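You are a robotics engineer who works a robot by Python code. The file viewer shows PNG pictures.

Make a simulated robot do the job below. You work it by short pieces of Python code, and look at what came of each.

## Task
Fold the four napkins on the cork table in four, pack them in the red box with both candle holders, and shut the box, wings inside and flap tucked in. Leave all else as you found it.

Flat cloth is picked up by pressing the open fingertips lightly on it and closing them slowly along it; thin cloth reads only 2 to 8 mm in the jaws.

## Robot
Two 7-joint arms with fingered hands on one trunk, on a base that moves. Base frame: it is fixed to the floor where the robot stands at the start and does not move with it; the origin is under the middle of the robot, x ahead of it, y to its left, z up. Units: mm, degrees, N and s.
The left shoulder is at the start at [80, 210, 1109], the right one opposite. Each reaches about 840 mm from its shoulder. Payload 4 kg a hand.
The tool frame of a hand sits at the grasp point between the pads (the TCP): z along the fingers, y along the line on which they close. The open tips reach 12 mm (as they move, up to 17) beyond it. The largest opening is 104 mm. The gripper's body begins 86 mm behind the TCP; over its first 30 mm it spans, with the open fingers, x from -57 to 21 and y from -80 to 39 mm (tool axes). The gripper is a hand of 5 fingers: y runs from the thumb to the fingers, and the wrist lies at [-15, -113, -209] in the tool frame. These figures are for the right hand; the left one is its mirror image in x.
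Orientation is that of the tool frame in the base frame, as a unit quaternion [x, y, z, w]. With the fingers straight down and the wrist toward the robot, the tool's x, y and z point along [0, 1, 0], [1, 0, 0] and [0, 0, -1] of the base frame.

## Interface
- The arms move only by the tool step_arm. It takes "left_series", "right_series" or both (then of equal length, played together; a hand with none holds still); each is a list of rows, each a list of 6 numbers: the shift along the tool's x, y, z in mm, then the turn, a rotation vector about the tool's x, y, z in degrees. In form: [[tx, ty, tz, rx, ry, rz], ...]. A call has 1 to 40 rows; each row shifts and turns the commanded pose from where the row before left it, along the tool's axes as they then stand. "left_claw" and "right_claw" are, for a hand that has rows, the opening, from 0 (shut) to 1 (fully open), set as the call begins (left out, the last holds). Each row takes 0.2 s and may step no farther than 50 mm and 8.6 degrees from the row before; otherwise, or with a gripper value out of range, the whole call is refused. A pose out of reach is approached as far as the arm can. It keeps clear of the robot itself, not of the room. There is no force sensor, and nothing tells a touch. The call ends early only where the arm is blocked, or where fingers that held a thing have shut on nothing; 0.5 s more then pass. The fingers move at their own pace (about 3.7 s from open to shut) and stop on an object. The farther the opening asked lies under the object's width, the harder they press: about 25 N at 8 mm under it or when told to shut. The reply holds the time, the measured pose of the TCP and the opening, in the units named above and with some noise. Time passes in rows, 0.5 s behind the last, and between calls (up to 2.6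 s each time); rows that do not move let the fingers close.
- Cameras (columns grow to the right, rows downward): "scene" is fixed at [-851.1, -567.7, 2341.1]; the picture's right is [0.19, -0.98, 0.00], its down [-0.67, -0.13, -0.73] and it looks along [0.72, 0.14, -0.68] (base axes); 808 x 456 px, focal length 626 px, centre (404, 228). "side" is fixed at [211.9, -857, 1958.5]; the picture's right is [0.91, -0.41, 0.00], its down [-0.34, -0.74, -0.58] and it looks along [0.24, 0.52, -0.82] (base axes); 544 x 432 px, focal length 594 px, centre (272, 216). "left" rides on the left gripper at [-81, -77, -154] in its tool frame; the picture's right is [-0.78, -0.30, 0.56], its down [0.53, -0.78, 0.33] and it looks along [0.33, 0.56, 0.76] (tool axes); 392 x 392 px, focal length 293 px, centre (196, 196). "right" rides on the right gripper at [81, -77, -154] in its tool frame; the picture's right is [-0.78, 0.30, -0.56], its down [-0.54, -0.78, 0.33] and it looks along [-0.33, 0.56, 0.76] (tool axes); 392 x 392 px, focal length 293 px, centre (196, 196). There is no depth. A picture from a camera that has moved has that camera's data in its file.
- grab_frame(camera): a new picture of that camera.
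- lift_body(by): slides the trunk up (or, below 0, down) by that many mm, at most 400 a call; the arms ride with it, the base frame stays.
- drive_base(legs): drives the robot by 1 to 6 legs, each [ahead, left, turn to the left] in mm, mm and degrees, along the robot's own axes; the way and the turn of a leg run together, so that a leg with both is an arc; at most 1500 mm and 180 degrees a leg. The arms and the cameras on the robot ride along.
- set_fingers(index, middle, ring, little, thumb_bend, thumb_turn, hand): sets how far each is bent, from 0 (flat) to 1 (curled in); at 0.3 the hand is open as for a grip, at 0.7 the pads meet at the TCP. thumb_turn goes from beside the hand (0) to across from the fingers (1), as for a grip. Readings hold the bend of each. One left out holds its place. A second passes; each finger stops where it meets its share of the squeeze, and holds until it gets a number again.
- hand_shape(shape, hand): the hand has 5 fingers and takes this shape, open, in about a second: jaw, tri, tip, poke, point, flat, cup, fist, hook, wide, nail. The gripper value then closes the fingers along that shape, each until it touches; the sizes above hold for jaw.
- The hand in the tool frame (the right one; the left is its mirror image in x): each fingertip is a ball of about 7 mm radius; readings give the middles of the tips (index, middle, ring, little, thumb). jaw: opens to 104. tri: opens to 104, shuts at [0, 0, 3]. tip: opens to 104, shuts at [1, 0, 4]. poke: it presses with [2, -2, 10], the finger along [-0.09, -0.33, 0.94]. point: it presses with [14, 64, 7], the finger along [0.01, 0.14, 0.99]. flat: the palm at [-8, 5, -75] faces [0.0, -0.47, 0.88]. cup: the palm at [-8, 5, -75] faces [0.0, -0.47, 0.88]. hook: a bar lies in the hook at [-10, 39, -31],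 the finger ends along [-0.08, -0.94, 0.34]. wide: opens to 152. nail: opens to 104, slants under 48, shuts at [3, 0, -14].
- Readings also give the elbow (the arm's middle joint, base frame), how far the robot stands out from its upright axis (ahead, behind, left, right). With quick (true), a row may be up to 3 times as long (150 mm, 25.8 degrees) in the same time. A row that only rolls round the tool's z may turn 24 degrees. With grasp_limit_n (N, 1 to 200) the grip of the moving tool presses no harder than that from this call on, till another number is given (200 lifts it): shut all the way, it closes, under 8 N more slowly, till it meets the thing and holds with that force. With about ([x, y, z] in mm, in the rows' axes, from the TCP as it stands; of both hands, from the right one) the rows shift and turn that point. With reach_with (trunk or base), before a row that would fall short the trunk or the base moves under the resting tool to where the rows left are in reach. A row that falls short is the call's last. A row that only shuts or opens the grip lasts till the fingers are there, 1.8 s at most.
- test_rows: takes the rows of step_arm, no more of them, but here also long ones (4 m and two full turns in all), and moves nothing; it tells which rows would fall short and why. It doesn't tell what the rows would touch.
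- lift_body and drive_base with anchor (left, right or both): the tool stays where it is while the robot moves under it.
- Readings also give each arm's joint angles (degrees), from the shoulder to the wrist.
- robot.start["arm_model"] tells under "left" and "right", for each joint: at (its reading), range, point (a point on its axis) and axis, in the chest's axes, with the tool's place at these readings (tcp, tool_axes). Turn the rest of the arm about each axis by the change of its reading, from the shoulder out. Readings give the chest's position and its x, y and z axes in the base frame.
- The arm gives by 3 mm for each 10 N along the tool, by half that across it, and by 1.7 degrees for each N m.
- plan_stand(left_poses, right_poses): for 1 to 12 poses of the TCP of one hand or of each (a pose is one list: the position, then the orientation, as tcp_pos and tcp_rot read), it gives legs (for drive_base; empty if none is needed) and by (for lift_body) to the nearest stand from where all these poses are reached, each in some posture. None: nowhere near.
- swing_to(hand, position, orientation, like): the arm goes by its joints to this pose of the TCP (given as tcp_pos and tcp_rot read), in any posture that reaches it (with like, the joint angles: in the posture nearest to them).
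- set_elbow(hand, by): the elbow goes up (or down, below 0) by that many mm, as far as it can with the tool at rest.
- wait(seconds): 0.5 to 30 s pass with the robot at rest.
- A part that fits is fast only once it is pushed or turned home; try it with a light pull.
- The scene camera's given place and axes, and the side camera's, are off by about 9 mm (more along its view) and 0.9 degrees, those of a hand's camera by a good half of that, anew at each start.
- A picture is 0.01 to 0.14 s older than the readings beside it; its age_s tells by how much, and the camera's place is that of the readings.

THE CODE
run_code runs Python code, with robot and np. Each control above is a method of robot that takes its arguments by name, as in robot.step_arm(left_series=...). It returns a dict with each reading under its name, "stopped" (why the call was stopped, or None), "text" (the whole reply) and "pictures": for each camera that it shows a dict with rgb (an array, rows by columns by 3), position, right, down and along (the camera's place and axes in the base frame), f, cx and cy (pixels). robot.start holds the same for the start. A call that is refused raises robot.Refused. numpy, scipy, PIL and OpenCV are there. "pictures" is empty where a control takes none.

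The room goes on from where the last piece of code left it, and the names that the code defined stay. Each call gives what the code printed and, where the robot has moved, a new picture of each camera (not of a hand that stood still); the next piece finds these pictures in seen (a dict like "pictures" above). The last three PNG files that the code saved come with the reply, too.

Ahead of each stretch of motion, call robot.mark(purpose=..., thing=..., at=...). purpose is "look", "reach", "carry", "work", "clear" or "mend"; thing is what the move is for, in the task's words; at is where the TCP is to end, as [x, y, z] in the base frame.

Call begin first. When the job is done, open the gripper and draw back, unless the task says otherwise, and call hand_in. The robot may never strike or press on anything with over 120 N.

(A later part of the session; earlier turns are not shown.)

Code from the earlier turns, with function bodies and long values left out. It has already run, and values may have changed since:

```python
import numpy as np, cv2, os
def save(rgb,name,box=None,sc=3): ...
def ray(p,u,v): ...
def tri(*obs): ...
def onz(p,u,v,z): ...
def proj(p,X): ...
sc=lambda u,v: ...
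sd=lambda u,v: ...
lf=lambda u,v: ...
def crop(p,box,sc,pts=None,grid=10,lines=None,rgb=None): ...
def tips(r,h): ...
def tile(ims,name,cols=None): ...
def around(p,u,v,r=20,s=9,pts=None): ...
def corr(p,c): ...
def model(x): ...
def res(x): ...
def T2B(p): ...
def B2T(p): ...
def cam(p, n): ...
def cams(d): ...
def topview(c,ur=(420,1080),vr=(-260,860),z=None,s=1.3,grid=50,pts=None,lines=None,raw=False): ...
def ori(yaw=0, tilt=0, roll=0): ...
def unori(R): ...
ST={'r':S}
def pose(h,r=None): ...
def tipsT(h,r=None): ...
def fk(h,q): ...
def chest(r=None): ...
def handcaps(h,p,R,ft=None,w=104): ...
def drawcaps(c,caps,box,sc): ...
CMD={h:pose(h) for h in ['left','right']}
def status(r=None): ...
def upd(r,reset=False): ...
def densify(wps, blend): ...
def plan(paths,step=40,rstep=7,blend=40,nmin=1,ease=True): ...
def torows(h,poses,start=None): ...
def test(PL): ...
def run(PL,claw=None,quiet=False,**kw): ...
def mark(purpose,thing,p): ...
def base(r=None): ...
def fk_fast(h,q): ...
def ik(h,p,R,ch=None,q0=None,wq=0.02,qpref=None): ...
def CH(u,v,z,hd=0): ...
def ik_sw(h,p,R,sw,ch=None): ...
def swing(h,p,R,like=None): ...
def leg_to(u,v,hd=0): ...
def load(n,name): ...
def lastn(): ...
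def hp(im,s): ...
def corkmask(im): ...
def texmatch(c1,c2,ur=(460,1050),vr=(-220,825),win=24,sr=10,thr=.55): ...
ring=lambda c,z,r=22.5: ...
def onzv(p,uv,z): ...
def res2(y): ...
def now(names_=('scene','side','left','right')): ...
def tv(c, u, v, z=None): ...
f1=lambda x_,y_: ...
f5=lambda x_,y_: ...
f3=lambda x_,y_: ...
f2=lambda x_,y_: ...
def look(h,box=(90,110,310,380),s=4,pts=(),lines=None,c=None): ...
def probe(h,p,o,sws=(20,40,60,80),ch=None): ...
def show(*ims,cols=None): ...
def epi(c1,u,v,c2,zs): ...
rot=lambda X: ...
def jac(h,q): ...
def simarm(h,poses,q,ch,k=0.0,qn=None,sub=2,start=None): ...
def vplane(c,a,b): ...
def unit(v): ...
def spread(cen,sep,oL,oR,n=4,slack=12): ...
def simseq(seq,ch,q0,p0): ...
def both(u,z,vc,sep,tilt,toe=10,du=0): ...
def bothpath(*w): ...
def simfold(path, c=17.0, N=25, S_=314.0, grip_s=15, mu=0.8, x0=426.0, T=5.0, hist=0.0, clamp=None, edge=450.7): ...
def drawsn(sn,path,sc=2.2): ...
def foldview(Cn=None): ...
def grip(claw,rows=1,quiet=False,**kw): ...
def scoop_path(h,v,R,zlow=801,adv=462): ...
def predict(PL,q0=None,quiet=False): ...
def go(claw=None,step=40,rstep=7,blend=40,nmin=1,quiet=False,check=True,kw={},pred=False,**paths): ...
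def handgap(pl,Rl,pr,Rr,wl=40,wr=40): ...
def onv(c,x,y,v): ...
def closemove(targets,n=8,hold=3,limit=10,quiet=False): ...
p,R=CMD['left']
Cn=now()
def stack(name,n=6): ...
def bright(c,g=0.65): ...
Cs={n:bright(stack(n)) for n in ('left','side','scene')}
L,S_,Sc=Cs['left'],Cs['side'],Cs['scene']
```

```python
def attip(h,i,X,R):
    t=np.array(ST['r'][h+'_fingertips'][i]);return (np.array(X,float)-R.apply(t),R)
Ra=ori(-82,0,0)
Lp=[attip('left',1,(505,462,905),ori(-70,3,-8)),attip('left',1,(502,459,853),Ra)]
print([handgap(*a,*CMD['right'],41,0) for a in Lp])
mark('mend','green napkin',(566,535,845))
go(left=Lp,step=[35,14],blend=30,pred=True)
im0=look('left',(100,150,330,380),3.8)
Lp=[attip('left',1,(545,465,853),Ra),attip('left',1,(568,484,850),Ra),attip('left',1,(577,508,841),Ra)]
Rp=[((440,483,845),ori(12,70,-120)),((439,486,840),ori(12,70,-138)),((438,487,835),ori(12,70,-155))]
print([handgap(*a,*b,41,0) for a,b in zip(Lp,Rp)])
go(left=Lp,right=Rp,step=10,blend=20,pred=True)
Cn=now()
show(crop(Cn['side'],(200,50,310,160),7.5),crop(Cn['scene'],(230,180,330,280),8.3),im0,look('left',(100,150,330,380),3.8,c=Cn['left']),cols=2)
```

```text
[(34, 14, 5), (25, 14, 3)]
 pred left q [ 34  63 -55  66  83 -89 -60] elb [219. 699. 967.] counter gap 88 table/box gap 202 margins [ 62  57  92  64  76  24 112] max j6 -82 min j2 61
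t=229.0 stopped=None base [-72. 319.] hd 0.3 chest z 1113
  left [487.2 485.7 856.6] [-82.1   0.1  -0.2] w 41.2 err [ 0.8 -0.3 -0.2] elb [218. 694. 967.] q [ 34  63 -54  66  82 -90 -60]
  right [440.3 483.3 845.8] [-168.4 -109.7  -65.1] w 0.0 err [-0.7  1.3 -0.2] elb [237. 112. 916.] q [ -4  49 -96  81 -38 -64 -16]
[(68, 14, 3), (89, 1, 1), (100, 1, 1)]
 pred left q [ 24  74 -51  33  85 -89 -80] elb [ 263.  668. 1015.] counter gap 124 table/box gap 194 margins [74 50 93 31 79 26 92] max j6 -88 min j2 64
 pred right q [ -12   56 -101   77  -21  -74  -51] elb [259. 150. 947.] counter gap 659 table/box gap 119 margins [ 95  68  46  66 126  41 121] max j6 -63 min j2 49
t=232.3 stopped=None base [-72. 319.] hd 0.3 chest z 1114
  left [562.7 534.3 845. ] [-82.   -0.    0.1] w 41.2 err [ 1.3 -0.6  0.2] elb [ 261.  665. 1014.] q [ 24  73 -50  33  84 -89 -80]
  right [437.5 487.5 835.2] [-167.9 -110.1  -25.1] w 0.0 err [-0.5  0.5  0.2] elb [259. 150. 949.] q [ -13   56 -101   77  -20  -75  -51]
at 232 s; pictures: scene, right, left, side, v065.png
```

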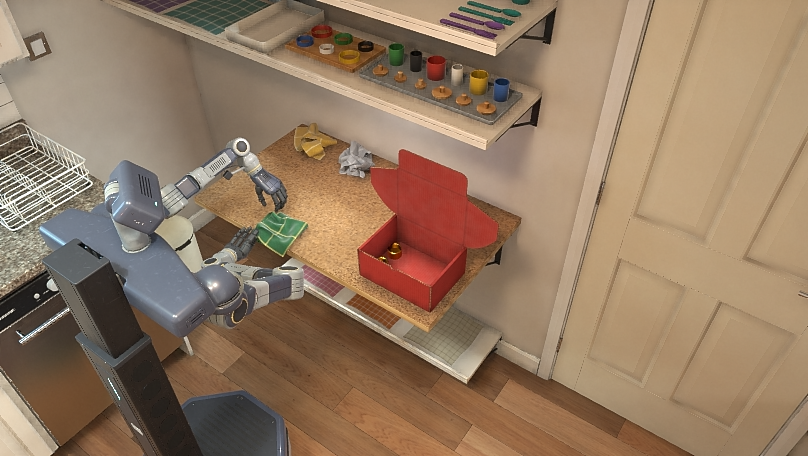

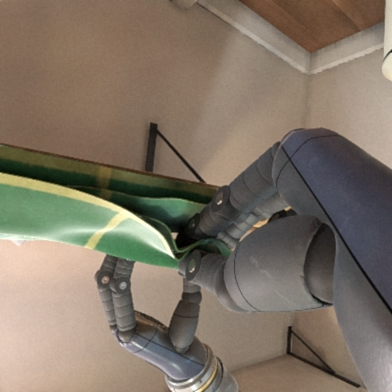

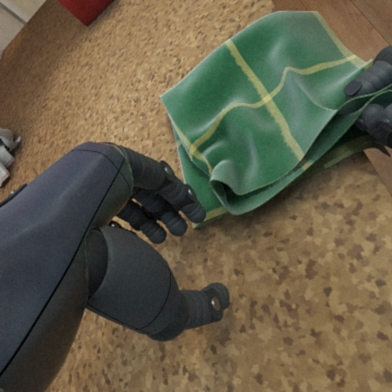

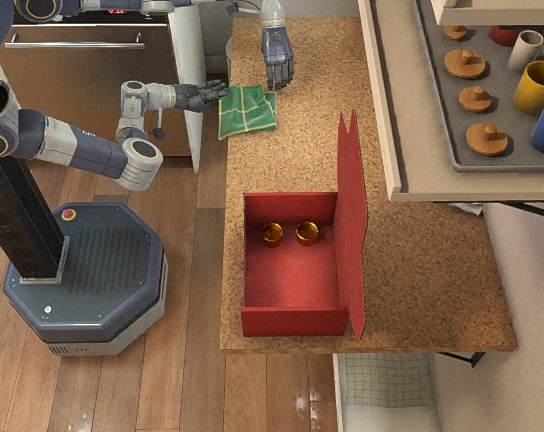

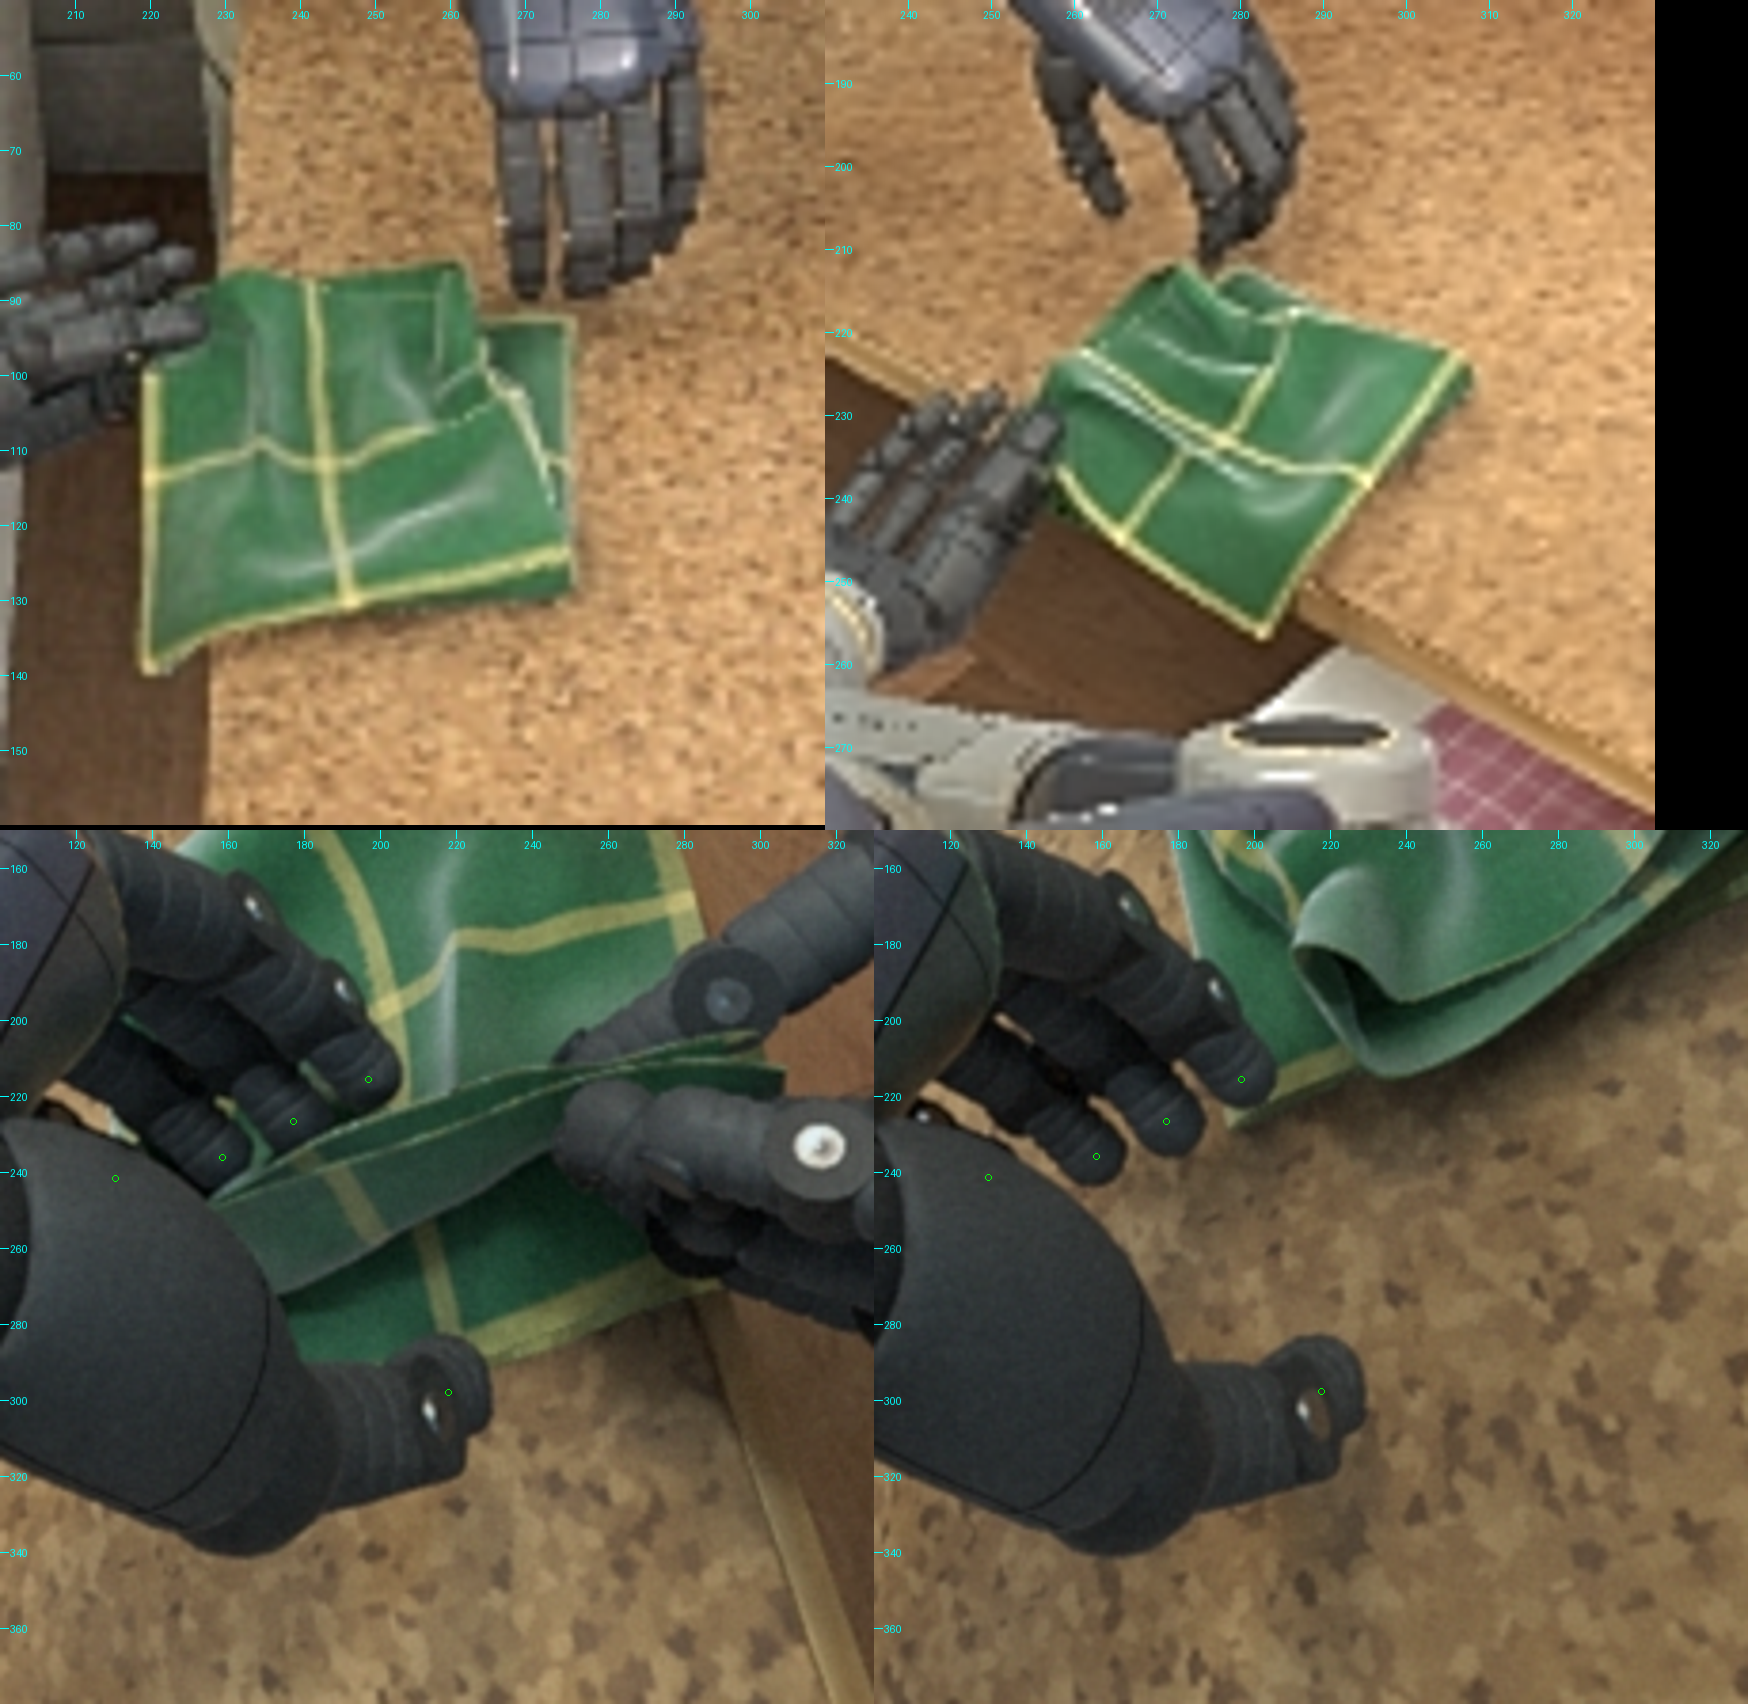

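```python
Cs={n:bright(stack(n)) for n in ('left','side','scene')}
show(crop(Cs['left'],(170,130,280,240),9,grid=10),crop(Cs['side'],(243,78,283,118),24,grid=5),crop(Cs['scene'],(262,203,297,238),26,grid=5),cols=2)
```

```text
at 232 s; pictures: v066.png
```

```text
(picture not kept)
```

```python
L,S_,Sc=Cs['left'],Cs['side'],Cs['scene']
print('apex',tri((L,210,181),(S_,261.3,85),(Sc,273.3,211.7)),tri((L,210,181),(S_,261.3,85)),tri((L,210,181),(Sc,273.3,211.7)))
print('outer foot',tri((L,239.5,195),(S_,254,86)),tri((L,239.5,195),(Sc,269,214)))
print('inner foot',onz(L,231,213,828),onz(L,231,213,832))
print('rim mid',tri((L,211,170),(S_,264,98.5),(Sc,280.5,217.7)))
print('cross',tri((L,192.5,149),(S_,268,103),(Sc,286.5,217.6)))
print('right tips',tipsT('right').round(1))
```

```text
apex (array([537.1, 496. , 856.3]), [0.4, 1.2, 1.2]) (array([536.7, 496.8, 857. ]), [0.2, 0.2]) (array([537.8, 495.5, 855.1]), [0.0, 0.0])
outer foot (array([520.8, 508.2, 844.8]), [4.3, 4.3]) (array([526.1, 508.3, 845.2]), [1.0, 1.0])
inner foot [540.8 509.  828. ] [539.2 511.  832. ]
rim mid (array([544.4, 471.4, 833.1]), [0.6, 1.2, 0.7])
cross (array([553.6, 448.9, 838.5]), [0.3, 0.6, 0.7])
right tips [[444.5 483.4 830.4]
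 [440.2 499.6 839.2]
 [432.6 511.2 847.2]
 [419.  524.6 847.6]
 [438.6 485.9 841.5]]
at 232 s; pictures: none, as the robot has not moved
```

```python
mark('mend','green napkin',(536,497,844))
go(left=[((560,530,880),ori(-62,-2)),((540,502,886),ori(-8,-8)),((536.5,497,845),ori(4,-8))],claw=dict(left=.33),step=[20,20,12],rstep=8,blend=20,pred=True)
print(tipsT('left').round(1))
im0=look('left',(120,190,300,350),4.5)
closemove({'left':((537,497,845),ori(4,-8))},n=3,hold=4,quiet=True)
im1=look('left',(120,190,300,350),4.5)
go(left=[((552,496,846),ori(0,-18)),((565,493,842),ori(-3,-27))],step=7,rstep=4,blend=10,pred=True)
Cn=now()
show(crop(Cn['side'],(200,50,310,160),7.5),crop(Cn['scene'],(230,180,330,280),8.3),im0,look('left',(120,130,392,392),3,c=Cn['left']),cols=2)
```

```text
pred left q [ 30  63 -63  77  38 -84  38] elb [231. 684. 970.] counter gap 126 table/box gap 194 margins [74 52 84 35 81 27 97] max j6 -79 min j2 63
t=235.5 stopped=None base [-72. 319.] hd 0.3 chest z 1112
  left [538.  496.7 845.3] [ 4.2 -8.  -0.1] w 33.2 err [ 1.5 -0.3  0.3] elb [230. 687. 976.] q [ 31  65 -65  77  40 -84  39]
  right [437.5 487.4 835.2] [-168.  -110.1  -25.1] w 0.0 err [-0.5  0.4  0.2] elb [259. 150. 948.] q [ -12   56 -101   77  -20  -75  -51]
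[[562.2 492.4 838.2]
 [559.4 509.8 838.5]
 [561.2 525.2 841.5]
 [562.8 541.5 853.7]
 [513.2 494.5 845.8]]
 pred left q [ 14  76 -60  40  55 -88  17] elb [ 287.  625. 1031.] counter gap 138 table/box gap 191 margins [ 78  48  83  38 109  27 135] max j6 -84 min j2 66
t=240.5 stopped=None base [-72. 319.] hd 0.3 chest z 1112
  left [564.8 491.9 841.3] [ -2.9 -27.3  -0.3] w 0.0 err [-0.2 -1.1 -0.7] elb [ 285.  622. 1030.] q [ 14  76 -59  40  55 -88  17]
  right [439.4 486.9 835.8] [-168.1 -110.2  -25.1] w 0.0 err [ 1.4 -0.1  0.8] elb [259. 150. 949.] q [ -12   56 -101   77  -20  -75  -51]
at 240 s; pictures: scene, left, side, v067.png
```

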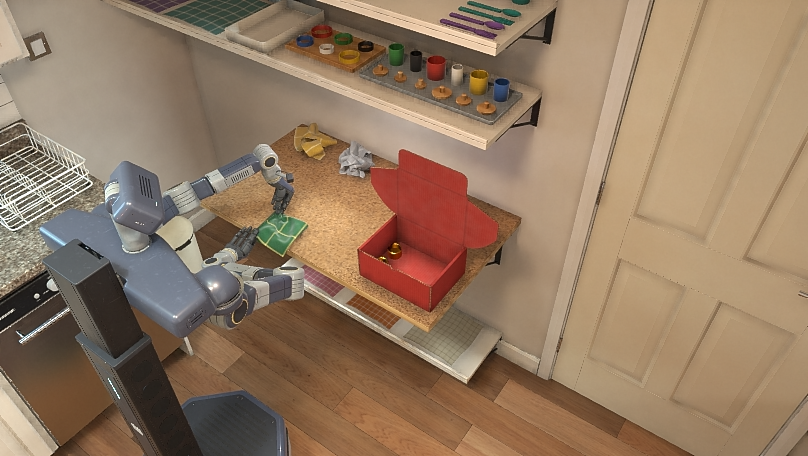

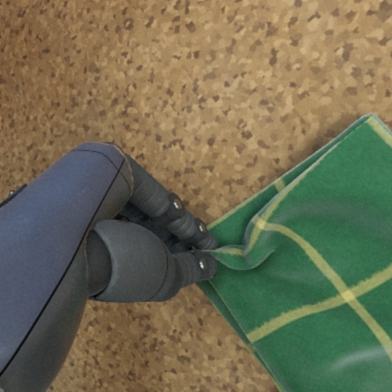

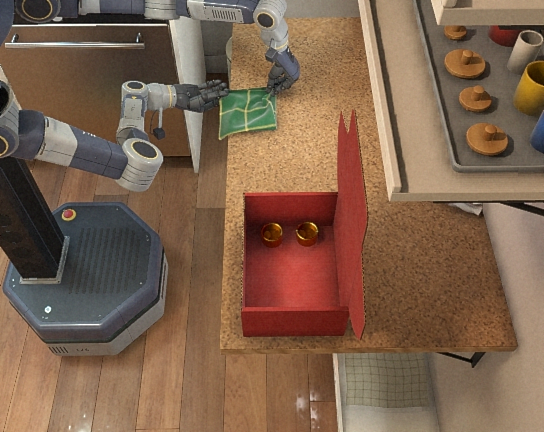

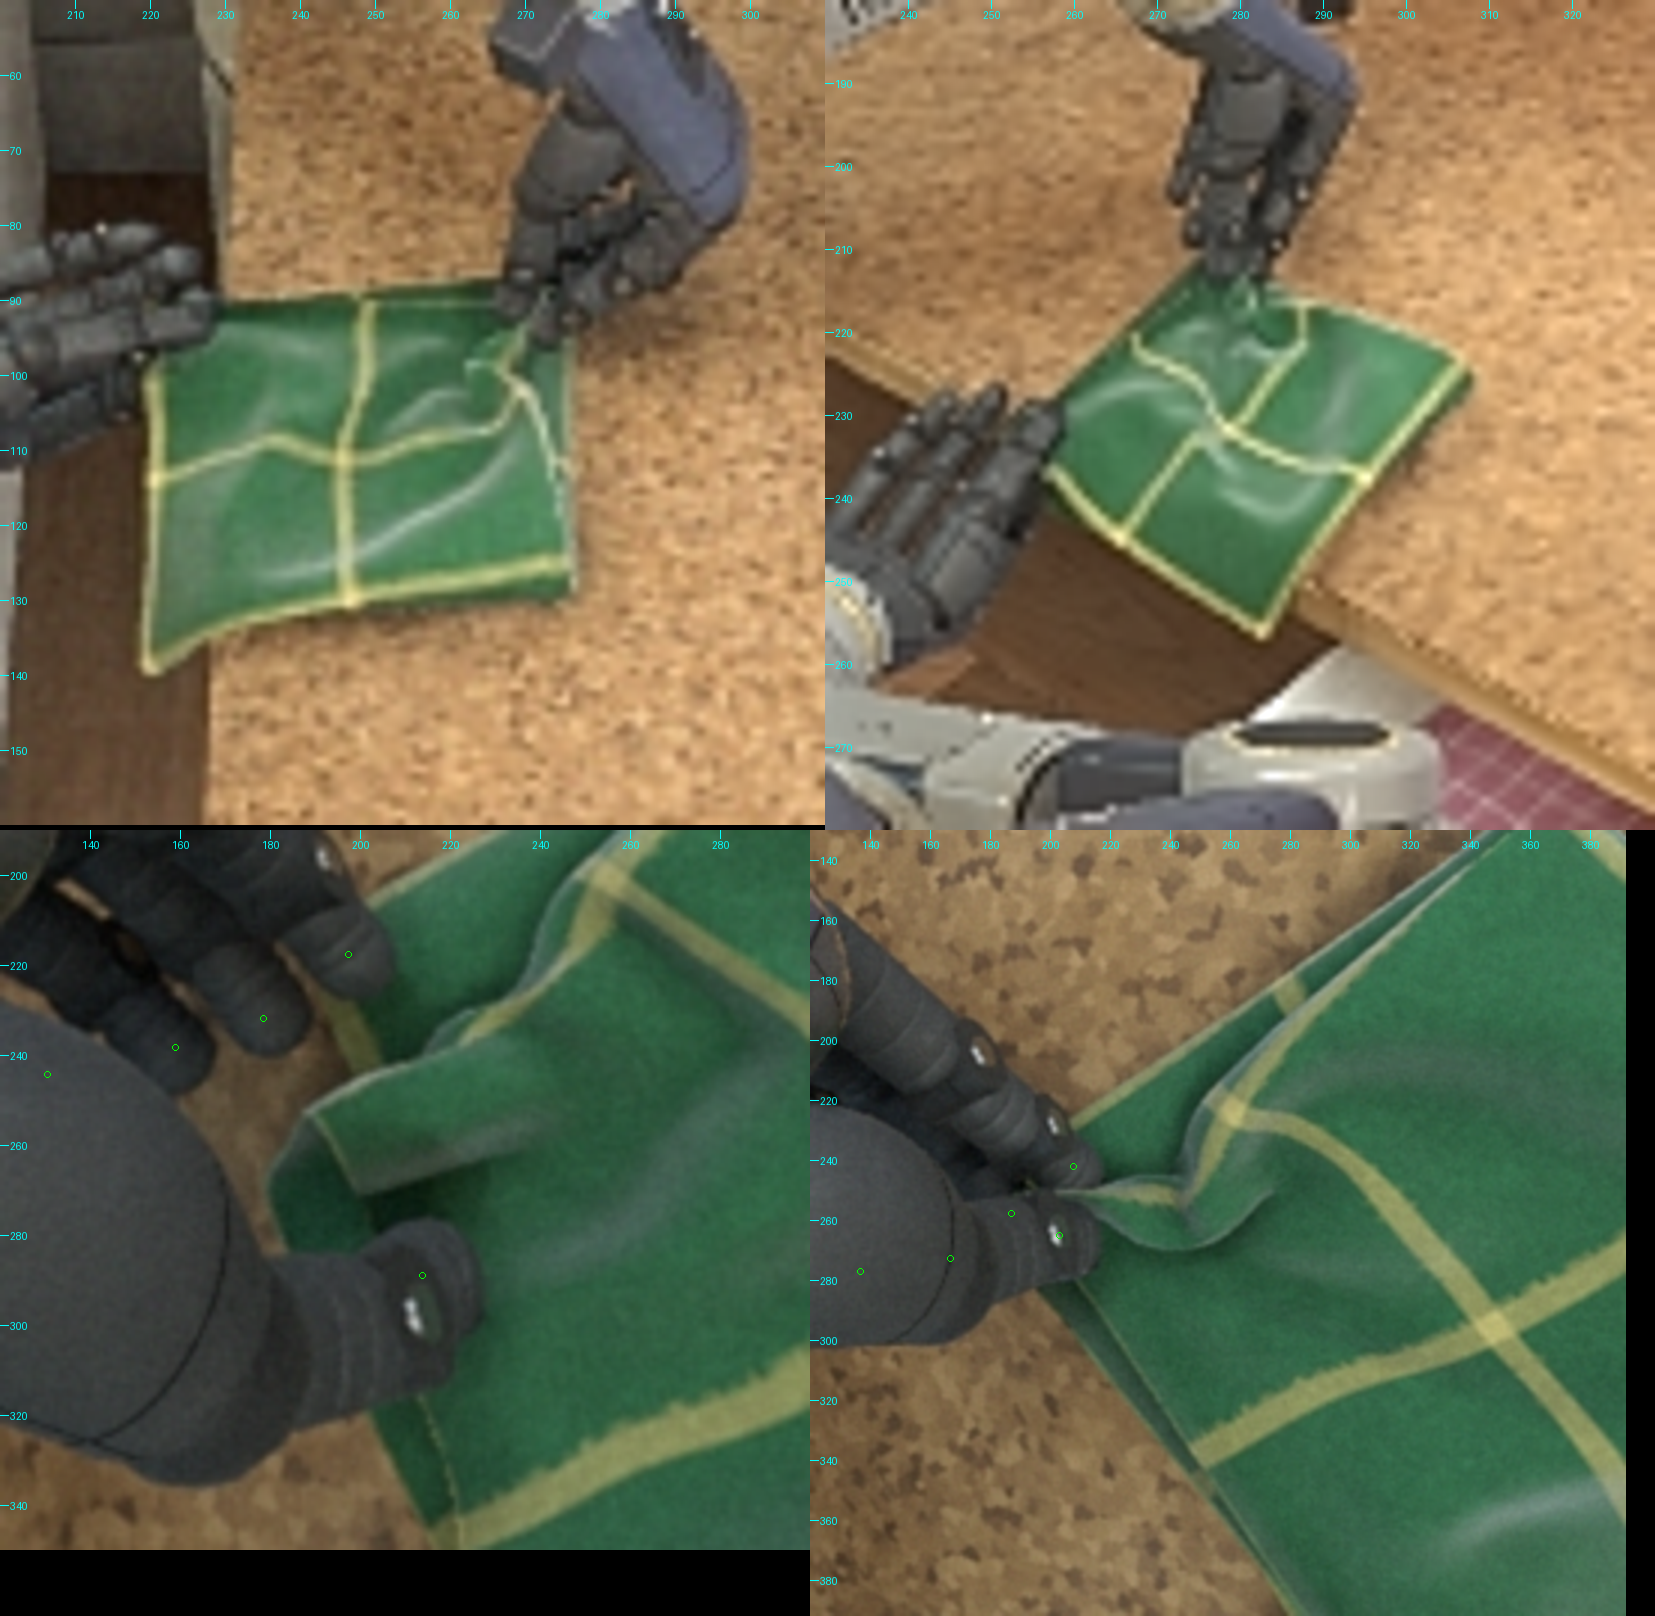

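```python
mark('clear','green napkin',(600,570,930))
go(left=[((562,505,842),ori(-3,-27))],step=7,quiet=True)
go(left=[((566,505,845),ori(-3,-24)),((590,508,840),ori(-3,-6)),((612,516,839),ori(-3,0)),((600,570,930),ori(-20,10))],claw=dict(left=.24),step=[1.5,9,10,30],rstep=6,blend=12,pred=True)
Cn=now()
show(crop(Cn['side'],(200,50,310,160),7.5),crop(Cn['scene'],(230,180,330,280),8.3),look('left',(120,130,392,392),3,c=Cn['left']),topview(Cn['side'],(380,640),(300,560),s=3),cols=2)
```

```text
pred left q [ 40  69 -55  71  59 -65  -3] elb [209. 729. 992.] counter gap 104 table/box gap 190 margins [ 67  48  85  40 105  27 148] max j6 -65 min j2 66
t=245.0 stopped=None base [-72. 319.] hd 0.3 chest z 1112
  left [601.7 570.  930.5] [-19.9  10.2  -0. ] w 24.1 err [ 1.7 -0.   0.5] elb [207. 728. 994.] q [ 41  69 -56  71  59 -65  -3]
  right [437.4 486.9 835. ] [-168.1 -110.   -25.1] w 0.0 err [-0.6 -0.1  0. ] elb [260. 149. 948.] q [ -12   56 -101   77  -20  -75  -51]
at 245 s; pictures: scene, left, side, v068.png
```

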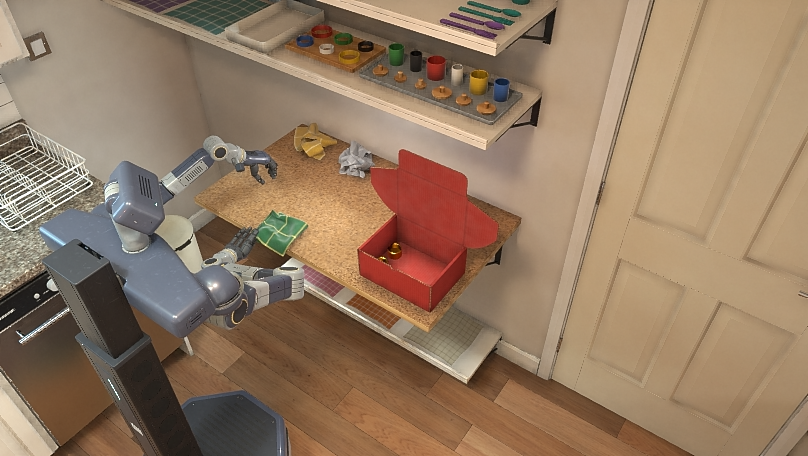

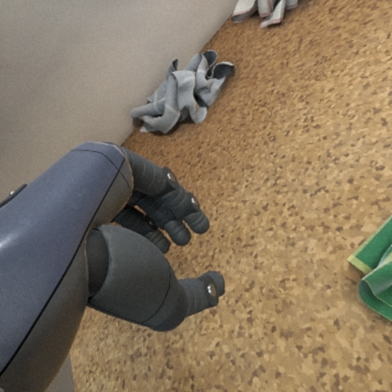

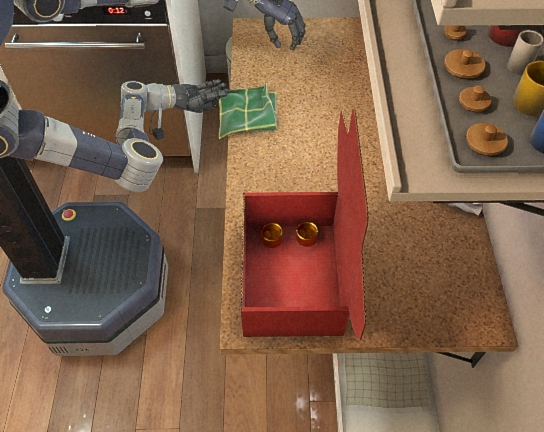

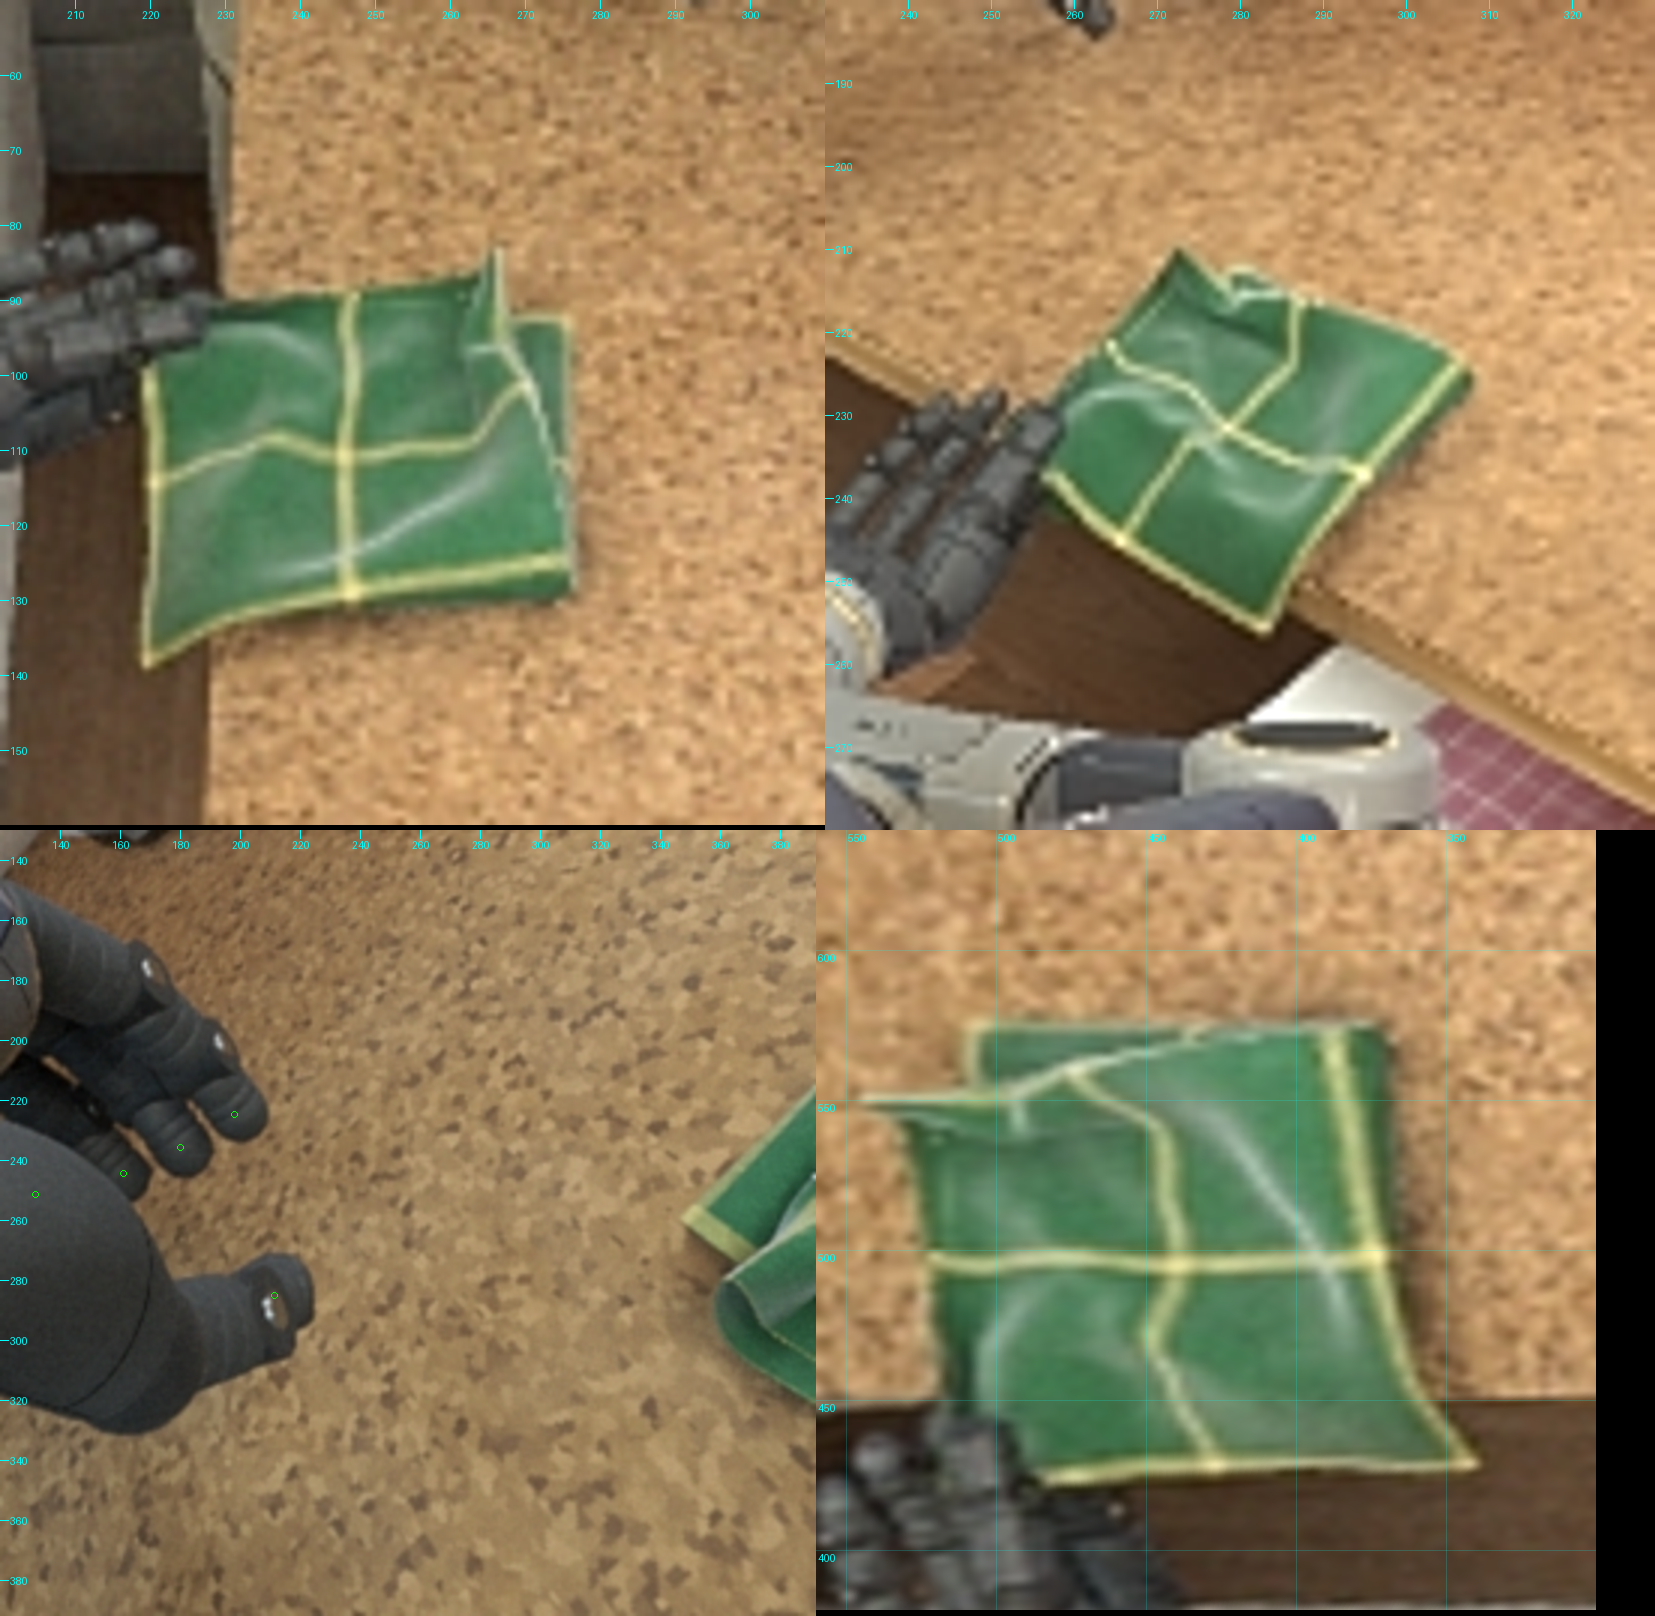

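```python
mark('reach','green napkin',(432,428,812))
Rp=[((432,487,836),ori(12,70,-155)),((402,486,836),ori(12,70,-150)),((390,458,826),ori(13,58,-75)),((398,430,812),ori(14,45,-5)),((428,428,811),ori(14,45,0))]
go(right=Rp,claw=dict(right=.56),step=[2,15,30,30,15],rstep=8.3,blend=20,pred=True)
print(tipsT('right').round(1))
Cn=now()
show(crop(Cn['side'],(200,50,310,160),7.5),crop(Cn['scene'],(230,180,330,280),8.3),look('right',(40,100,330,390),3.2,c=Cn['right']),topview(Cn['side'],(380,640),(300,560),s=3),cols=2)
```

```text
pred right q [ 12  26 -84  92 -53 -60  81] elb [132.  70. 842.] counter gap 658 table/box gap 123 margins [ 95  68  45  54 108  37  91] max j6 -60 min j2 24
t=251.7 stopped=None base [-72. 319.] hd 0.3 chest z 1113
  left [601.6 569.9 930.2] [-19.9  10.2  -0. ] w 24.1 err [ 1.6 -0.1  0.2] elb [207. 728. 995.] q [ 41  69 -56  71  59 -65  -3]
  right [427.4 428.2 811.7] [13.9 45.2 -0. ] w 58.8 err [-0.6  0.2  0.7] elb [132.  70. 841.] q [ 12  26 -84  91 -54 -61  81]
[[453.7 441.2 834.2]
 [458.1 423.7 834.1]
 [459.3 408.3 838.2]
 [455.7 391.  847.6]
 [402.3 422.8 782.8]]
at 252 s; pictures: scene, right, side, v069.png
```

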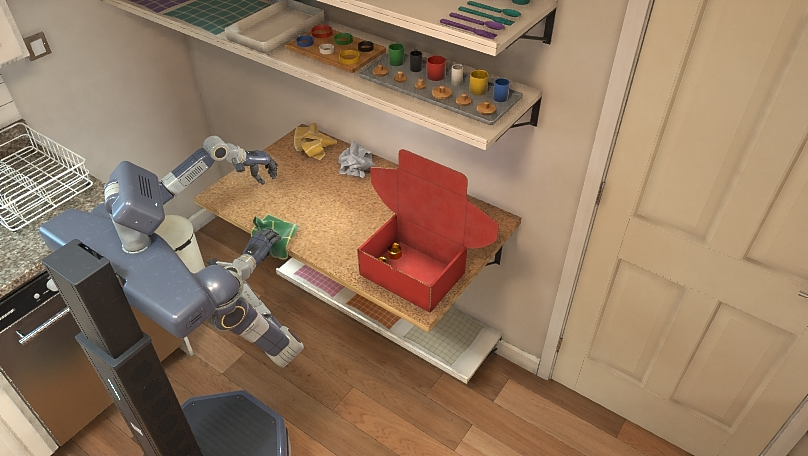

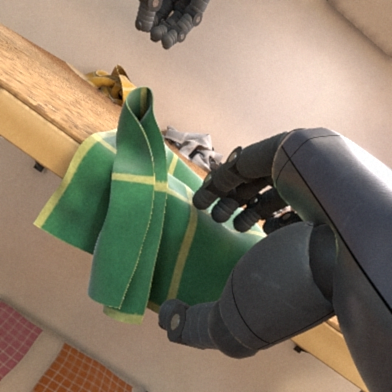

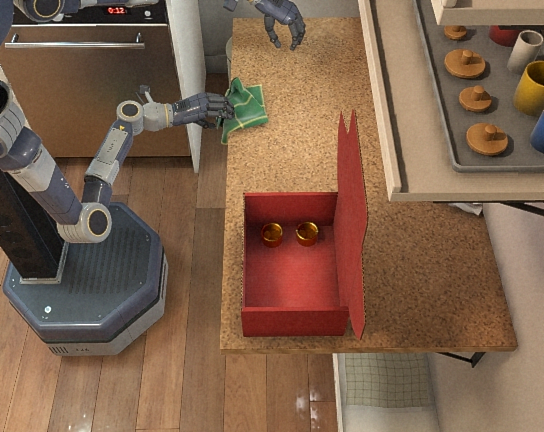

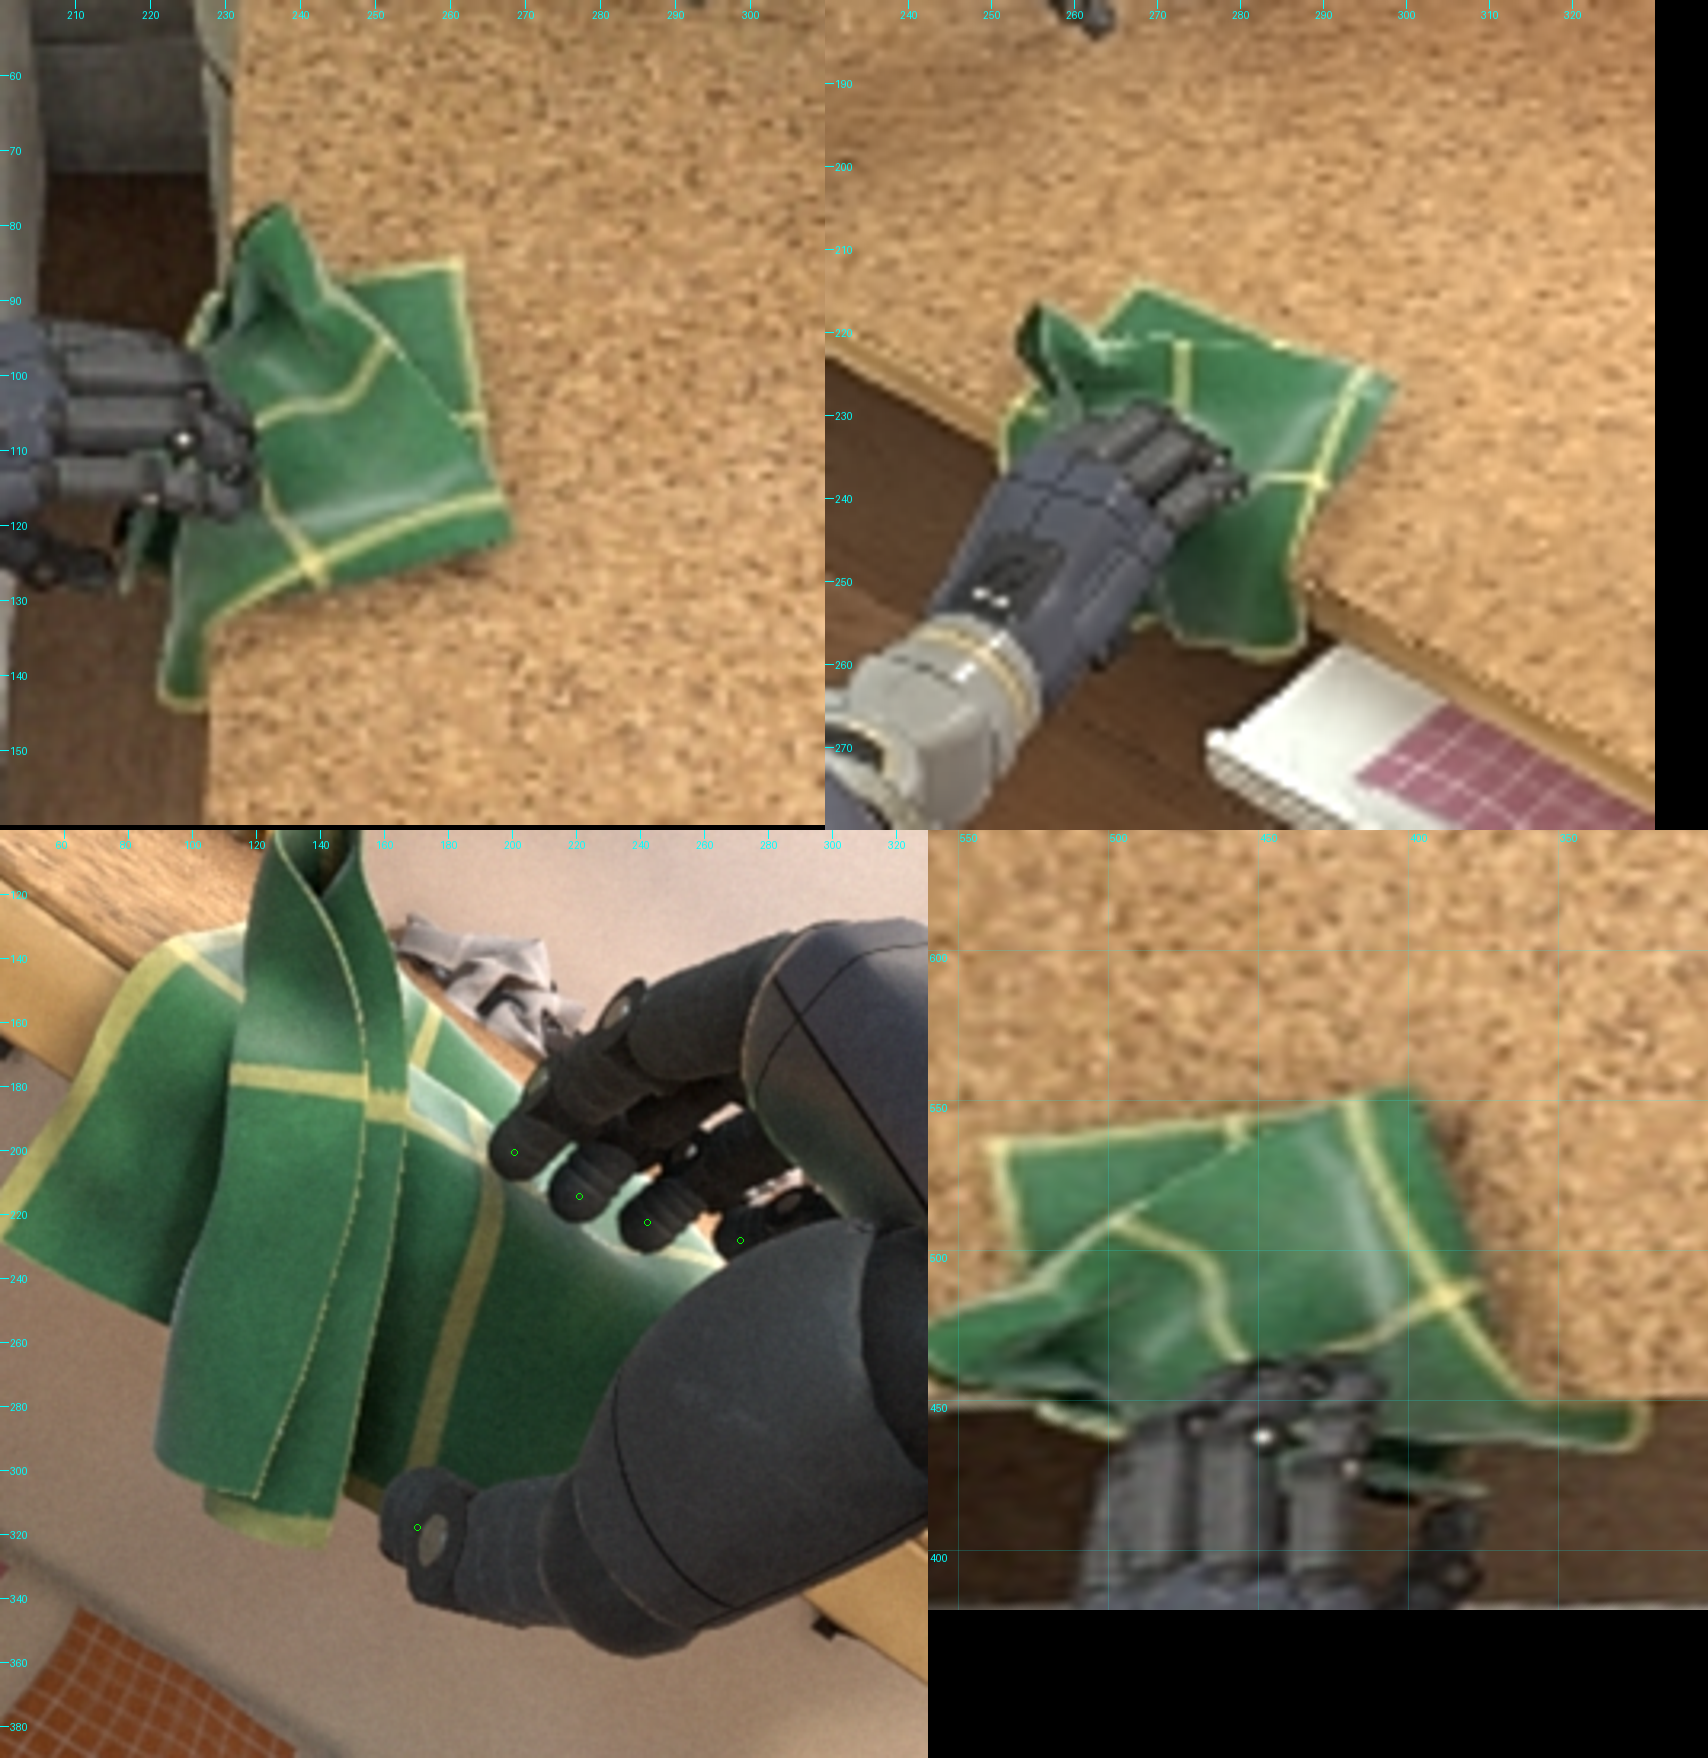

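```python
Cs={n:bright(stack(n),.75) for n in ('left','right','side','scene')}
show(crop(Cs['right'],(20,70,280,340),3.7,grid=20),crop(Cs['side'],(205,70,280,150),12.5,grid=5),crop(Cs['scene'],(240,205,305,265),15,grid=5),crop(Cs['left'],(200,200,392,392),4.8,grid=20),cols=2)
```

```text
at 253 s; pictures: v070.png
```

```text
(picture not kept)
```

```python
Rr_,L,S_,Sc=Cs['right'],Cs['left'],Cs['side'],Cs['scene']
print('outer corner',tri((Rr_,141,324),(S_,216.3,129)))
print('inner corner',tri((Rr_,120,309),(S_,214.8,120)))
print('apex',tri((Rr_,146,87),(S_,237.3,77.3),(Sc,255.7,216.5)))
print('inner edge near apex',tri((Rr_,126,98),(S_,232,81.5),(Sc,253,222)))
print('cross',tri((Rr_,140,120),(S_,232,86),(Sc,257.7,228)))
print('N_L',tri((Rr_,33,224),(Sc,251,237)),onv(Rr_,33,224,520))
print('bottom left at edge',tri((Rr_,94,135),(S_,228.5,89),(Sc,253,228)))
print('F_L',tri((L,370.5,313.5),(S_,261.5,84.5),(Sc,268,213.8)))
print('C',tri((S_,222.5,144.5),(Sc,286,258.5)))
for nm,xy in dict(innermid=(154,180),outermid=(167,186),foldmid=(112,175),foldlow=(88,293),outlow=(103,310),line=(172,300)).items():
    o,d=ray(Rr_,*xy);print(nm,[(o+d*(u-o[0])/d[0]).round(0).tolist() for u in (410,425,440)])
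```

```text
outer corner (array([412.9, 429.6, 762.2]), [1.2, 1.2])
inner corner (array([406.5, 448.8, 771.3]), [3.6, 3.6])
apex (array([472.8, 514.8, 870.1]), [1.7, 1.4, 0.3])
inner edge near apex (array([457.5, 516.4, 855.4]), [3.2, 2.4, 0.8])
cross (array([456. , 499.4, 847.5]), [6.2, 3.8, 9.4])
N_L (array([445.6, 526.8, 768.9]), [13.0, 13.0]) [447.8 520.  756.3]
bottom left at edge (array([449.4, 517.4, 827.8]), [2.5, 3.6, 3.6])
F_L (array([536.8, 525.5, 831.5]), [0.5, 0.5, 0.7])
C (array([434. , 348. , 789.8]), [0.6, 0.6])
innermid [[410.0, 472.0, 835.0], [425.0, 473.0, 832.0], [440.0, 473.0, 829.0]]
outermid [[410.0, 465.0, 837.0], [425.0, 465.0, 834.0], [440.0, 465.0, 831.0]]
foldmid [[410.0, 491.0, 824.0], [425.0, 493.0, 820.0], [440.0, 496.0, 816.0]]
foldlow [[410.0, 465.0, 763.0], [425.0, 465.0, 753.0], [440.0, 465.0, 742.0]]
outlow [[410.0, 453.0, 760.0], [425.0, 451.0, 749.0], [440.0, 450.0, 738.0]]
line [[410.0, 426.0, 787.0], [425.0, 422.0, 780.0], [440.0, 418.0, 772.0]]
at 253 s; pictures: none, as the robot has not moved
```

```python
Rl=ori(-65,15,0);pl=np.array([470.,503,855])
print(handgap(pl,Rl,*CMD['right'],32,58))
mark('mend','green napkin',pl)
go(left=[(pl+Rl.apply([0,0,-42]),Rl)],claw=dict(left=.32),step=30,pred=True)
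Cn=now(['left','right','side'])
show(look('left',(120,170,330,380),4.5,pts=[(472.8,514.8,870.1),(457.5,516.4,855.4),pl],c=Cn['left']),look('right',(60,30,270,240),4.5,pts=list(tipsT('left'))+[pl],c=Cn['right']))
```

```text
(33, 1, 1)
 pred left q [ 51  56 -56  83  88 -79 -48] elb [149. 738. 936.] counter gap 74 table/box gap 227 margins [ 56  56  91  64  76  36 124] max j6 -65 min j2 56
t=255.0 stopped=None base [-72. 319.] hd 0.3 chest z 1113
  left [465.9 513.2 895.4] [-65.1  15.1   0.2] w 31.3 err [ 0.5  0.3 -0.2] elb [147. 736. 937.] q [ 52  56 -56  83  89 -79 -49]
  right [427.4 428.  811.8] [13.7 45.2 -0.1] w 58.8 err [-0.6 -0.   0.8] elb [132.  69. 842.] q [ 12  26 -84  91 -54 -61  81]
at 255 s; pictures: scene, left, side, v071.png
```

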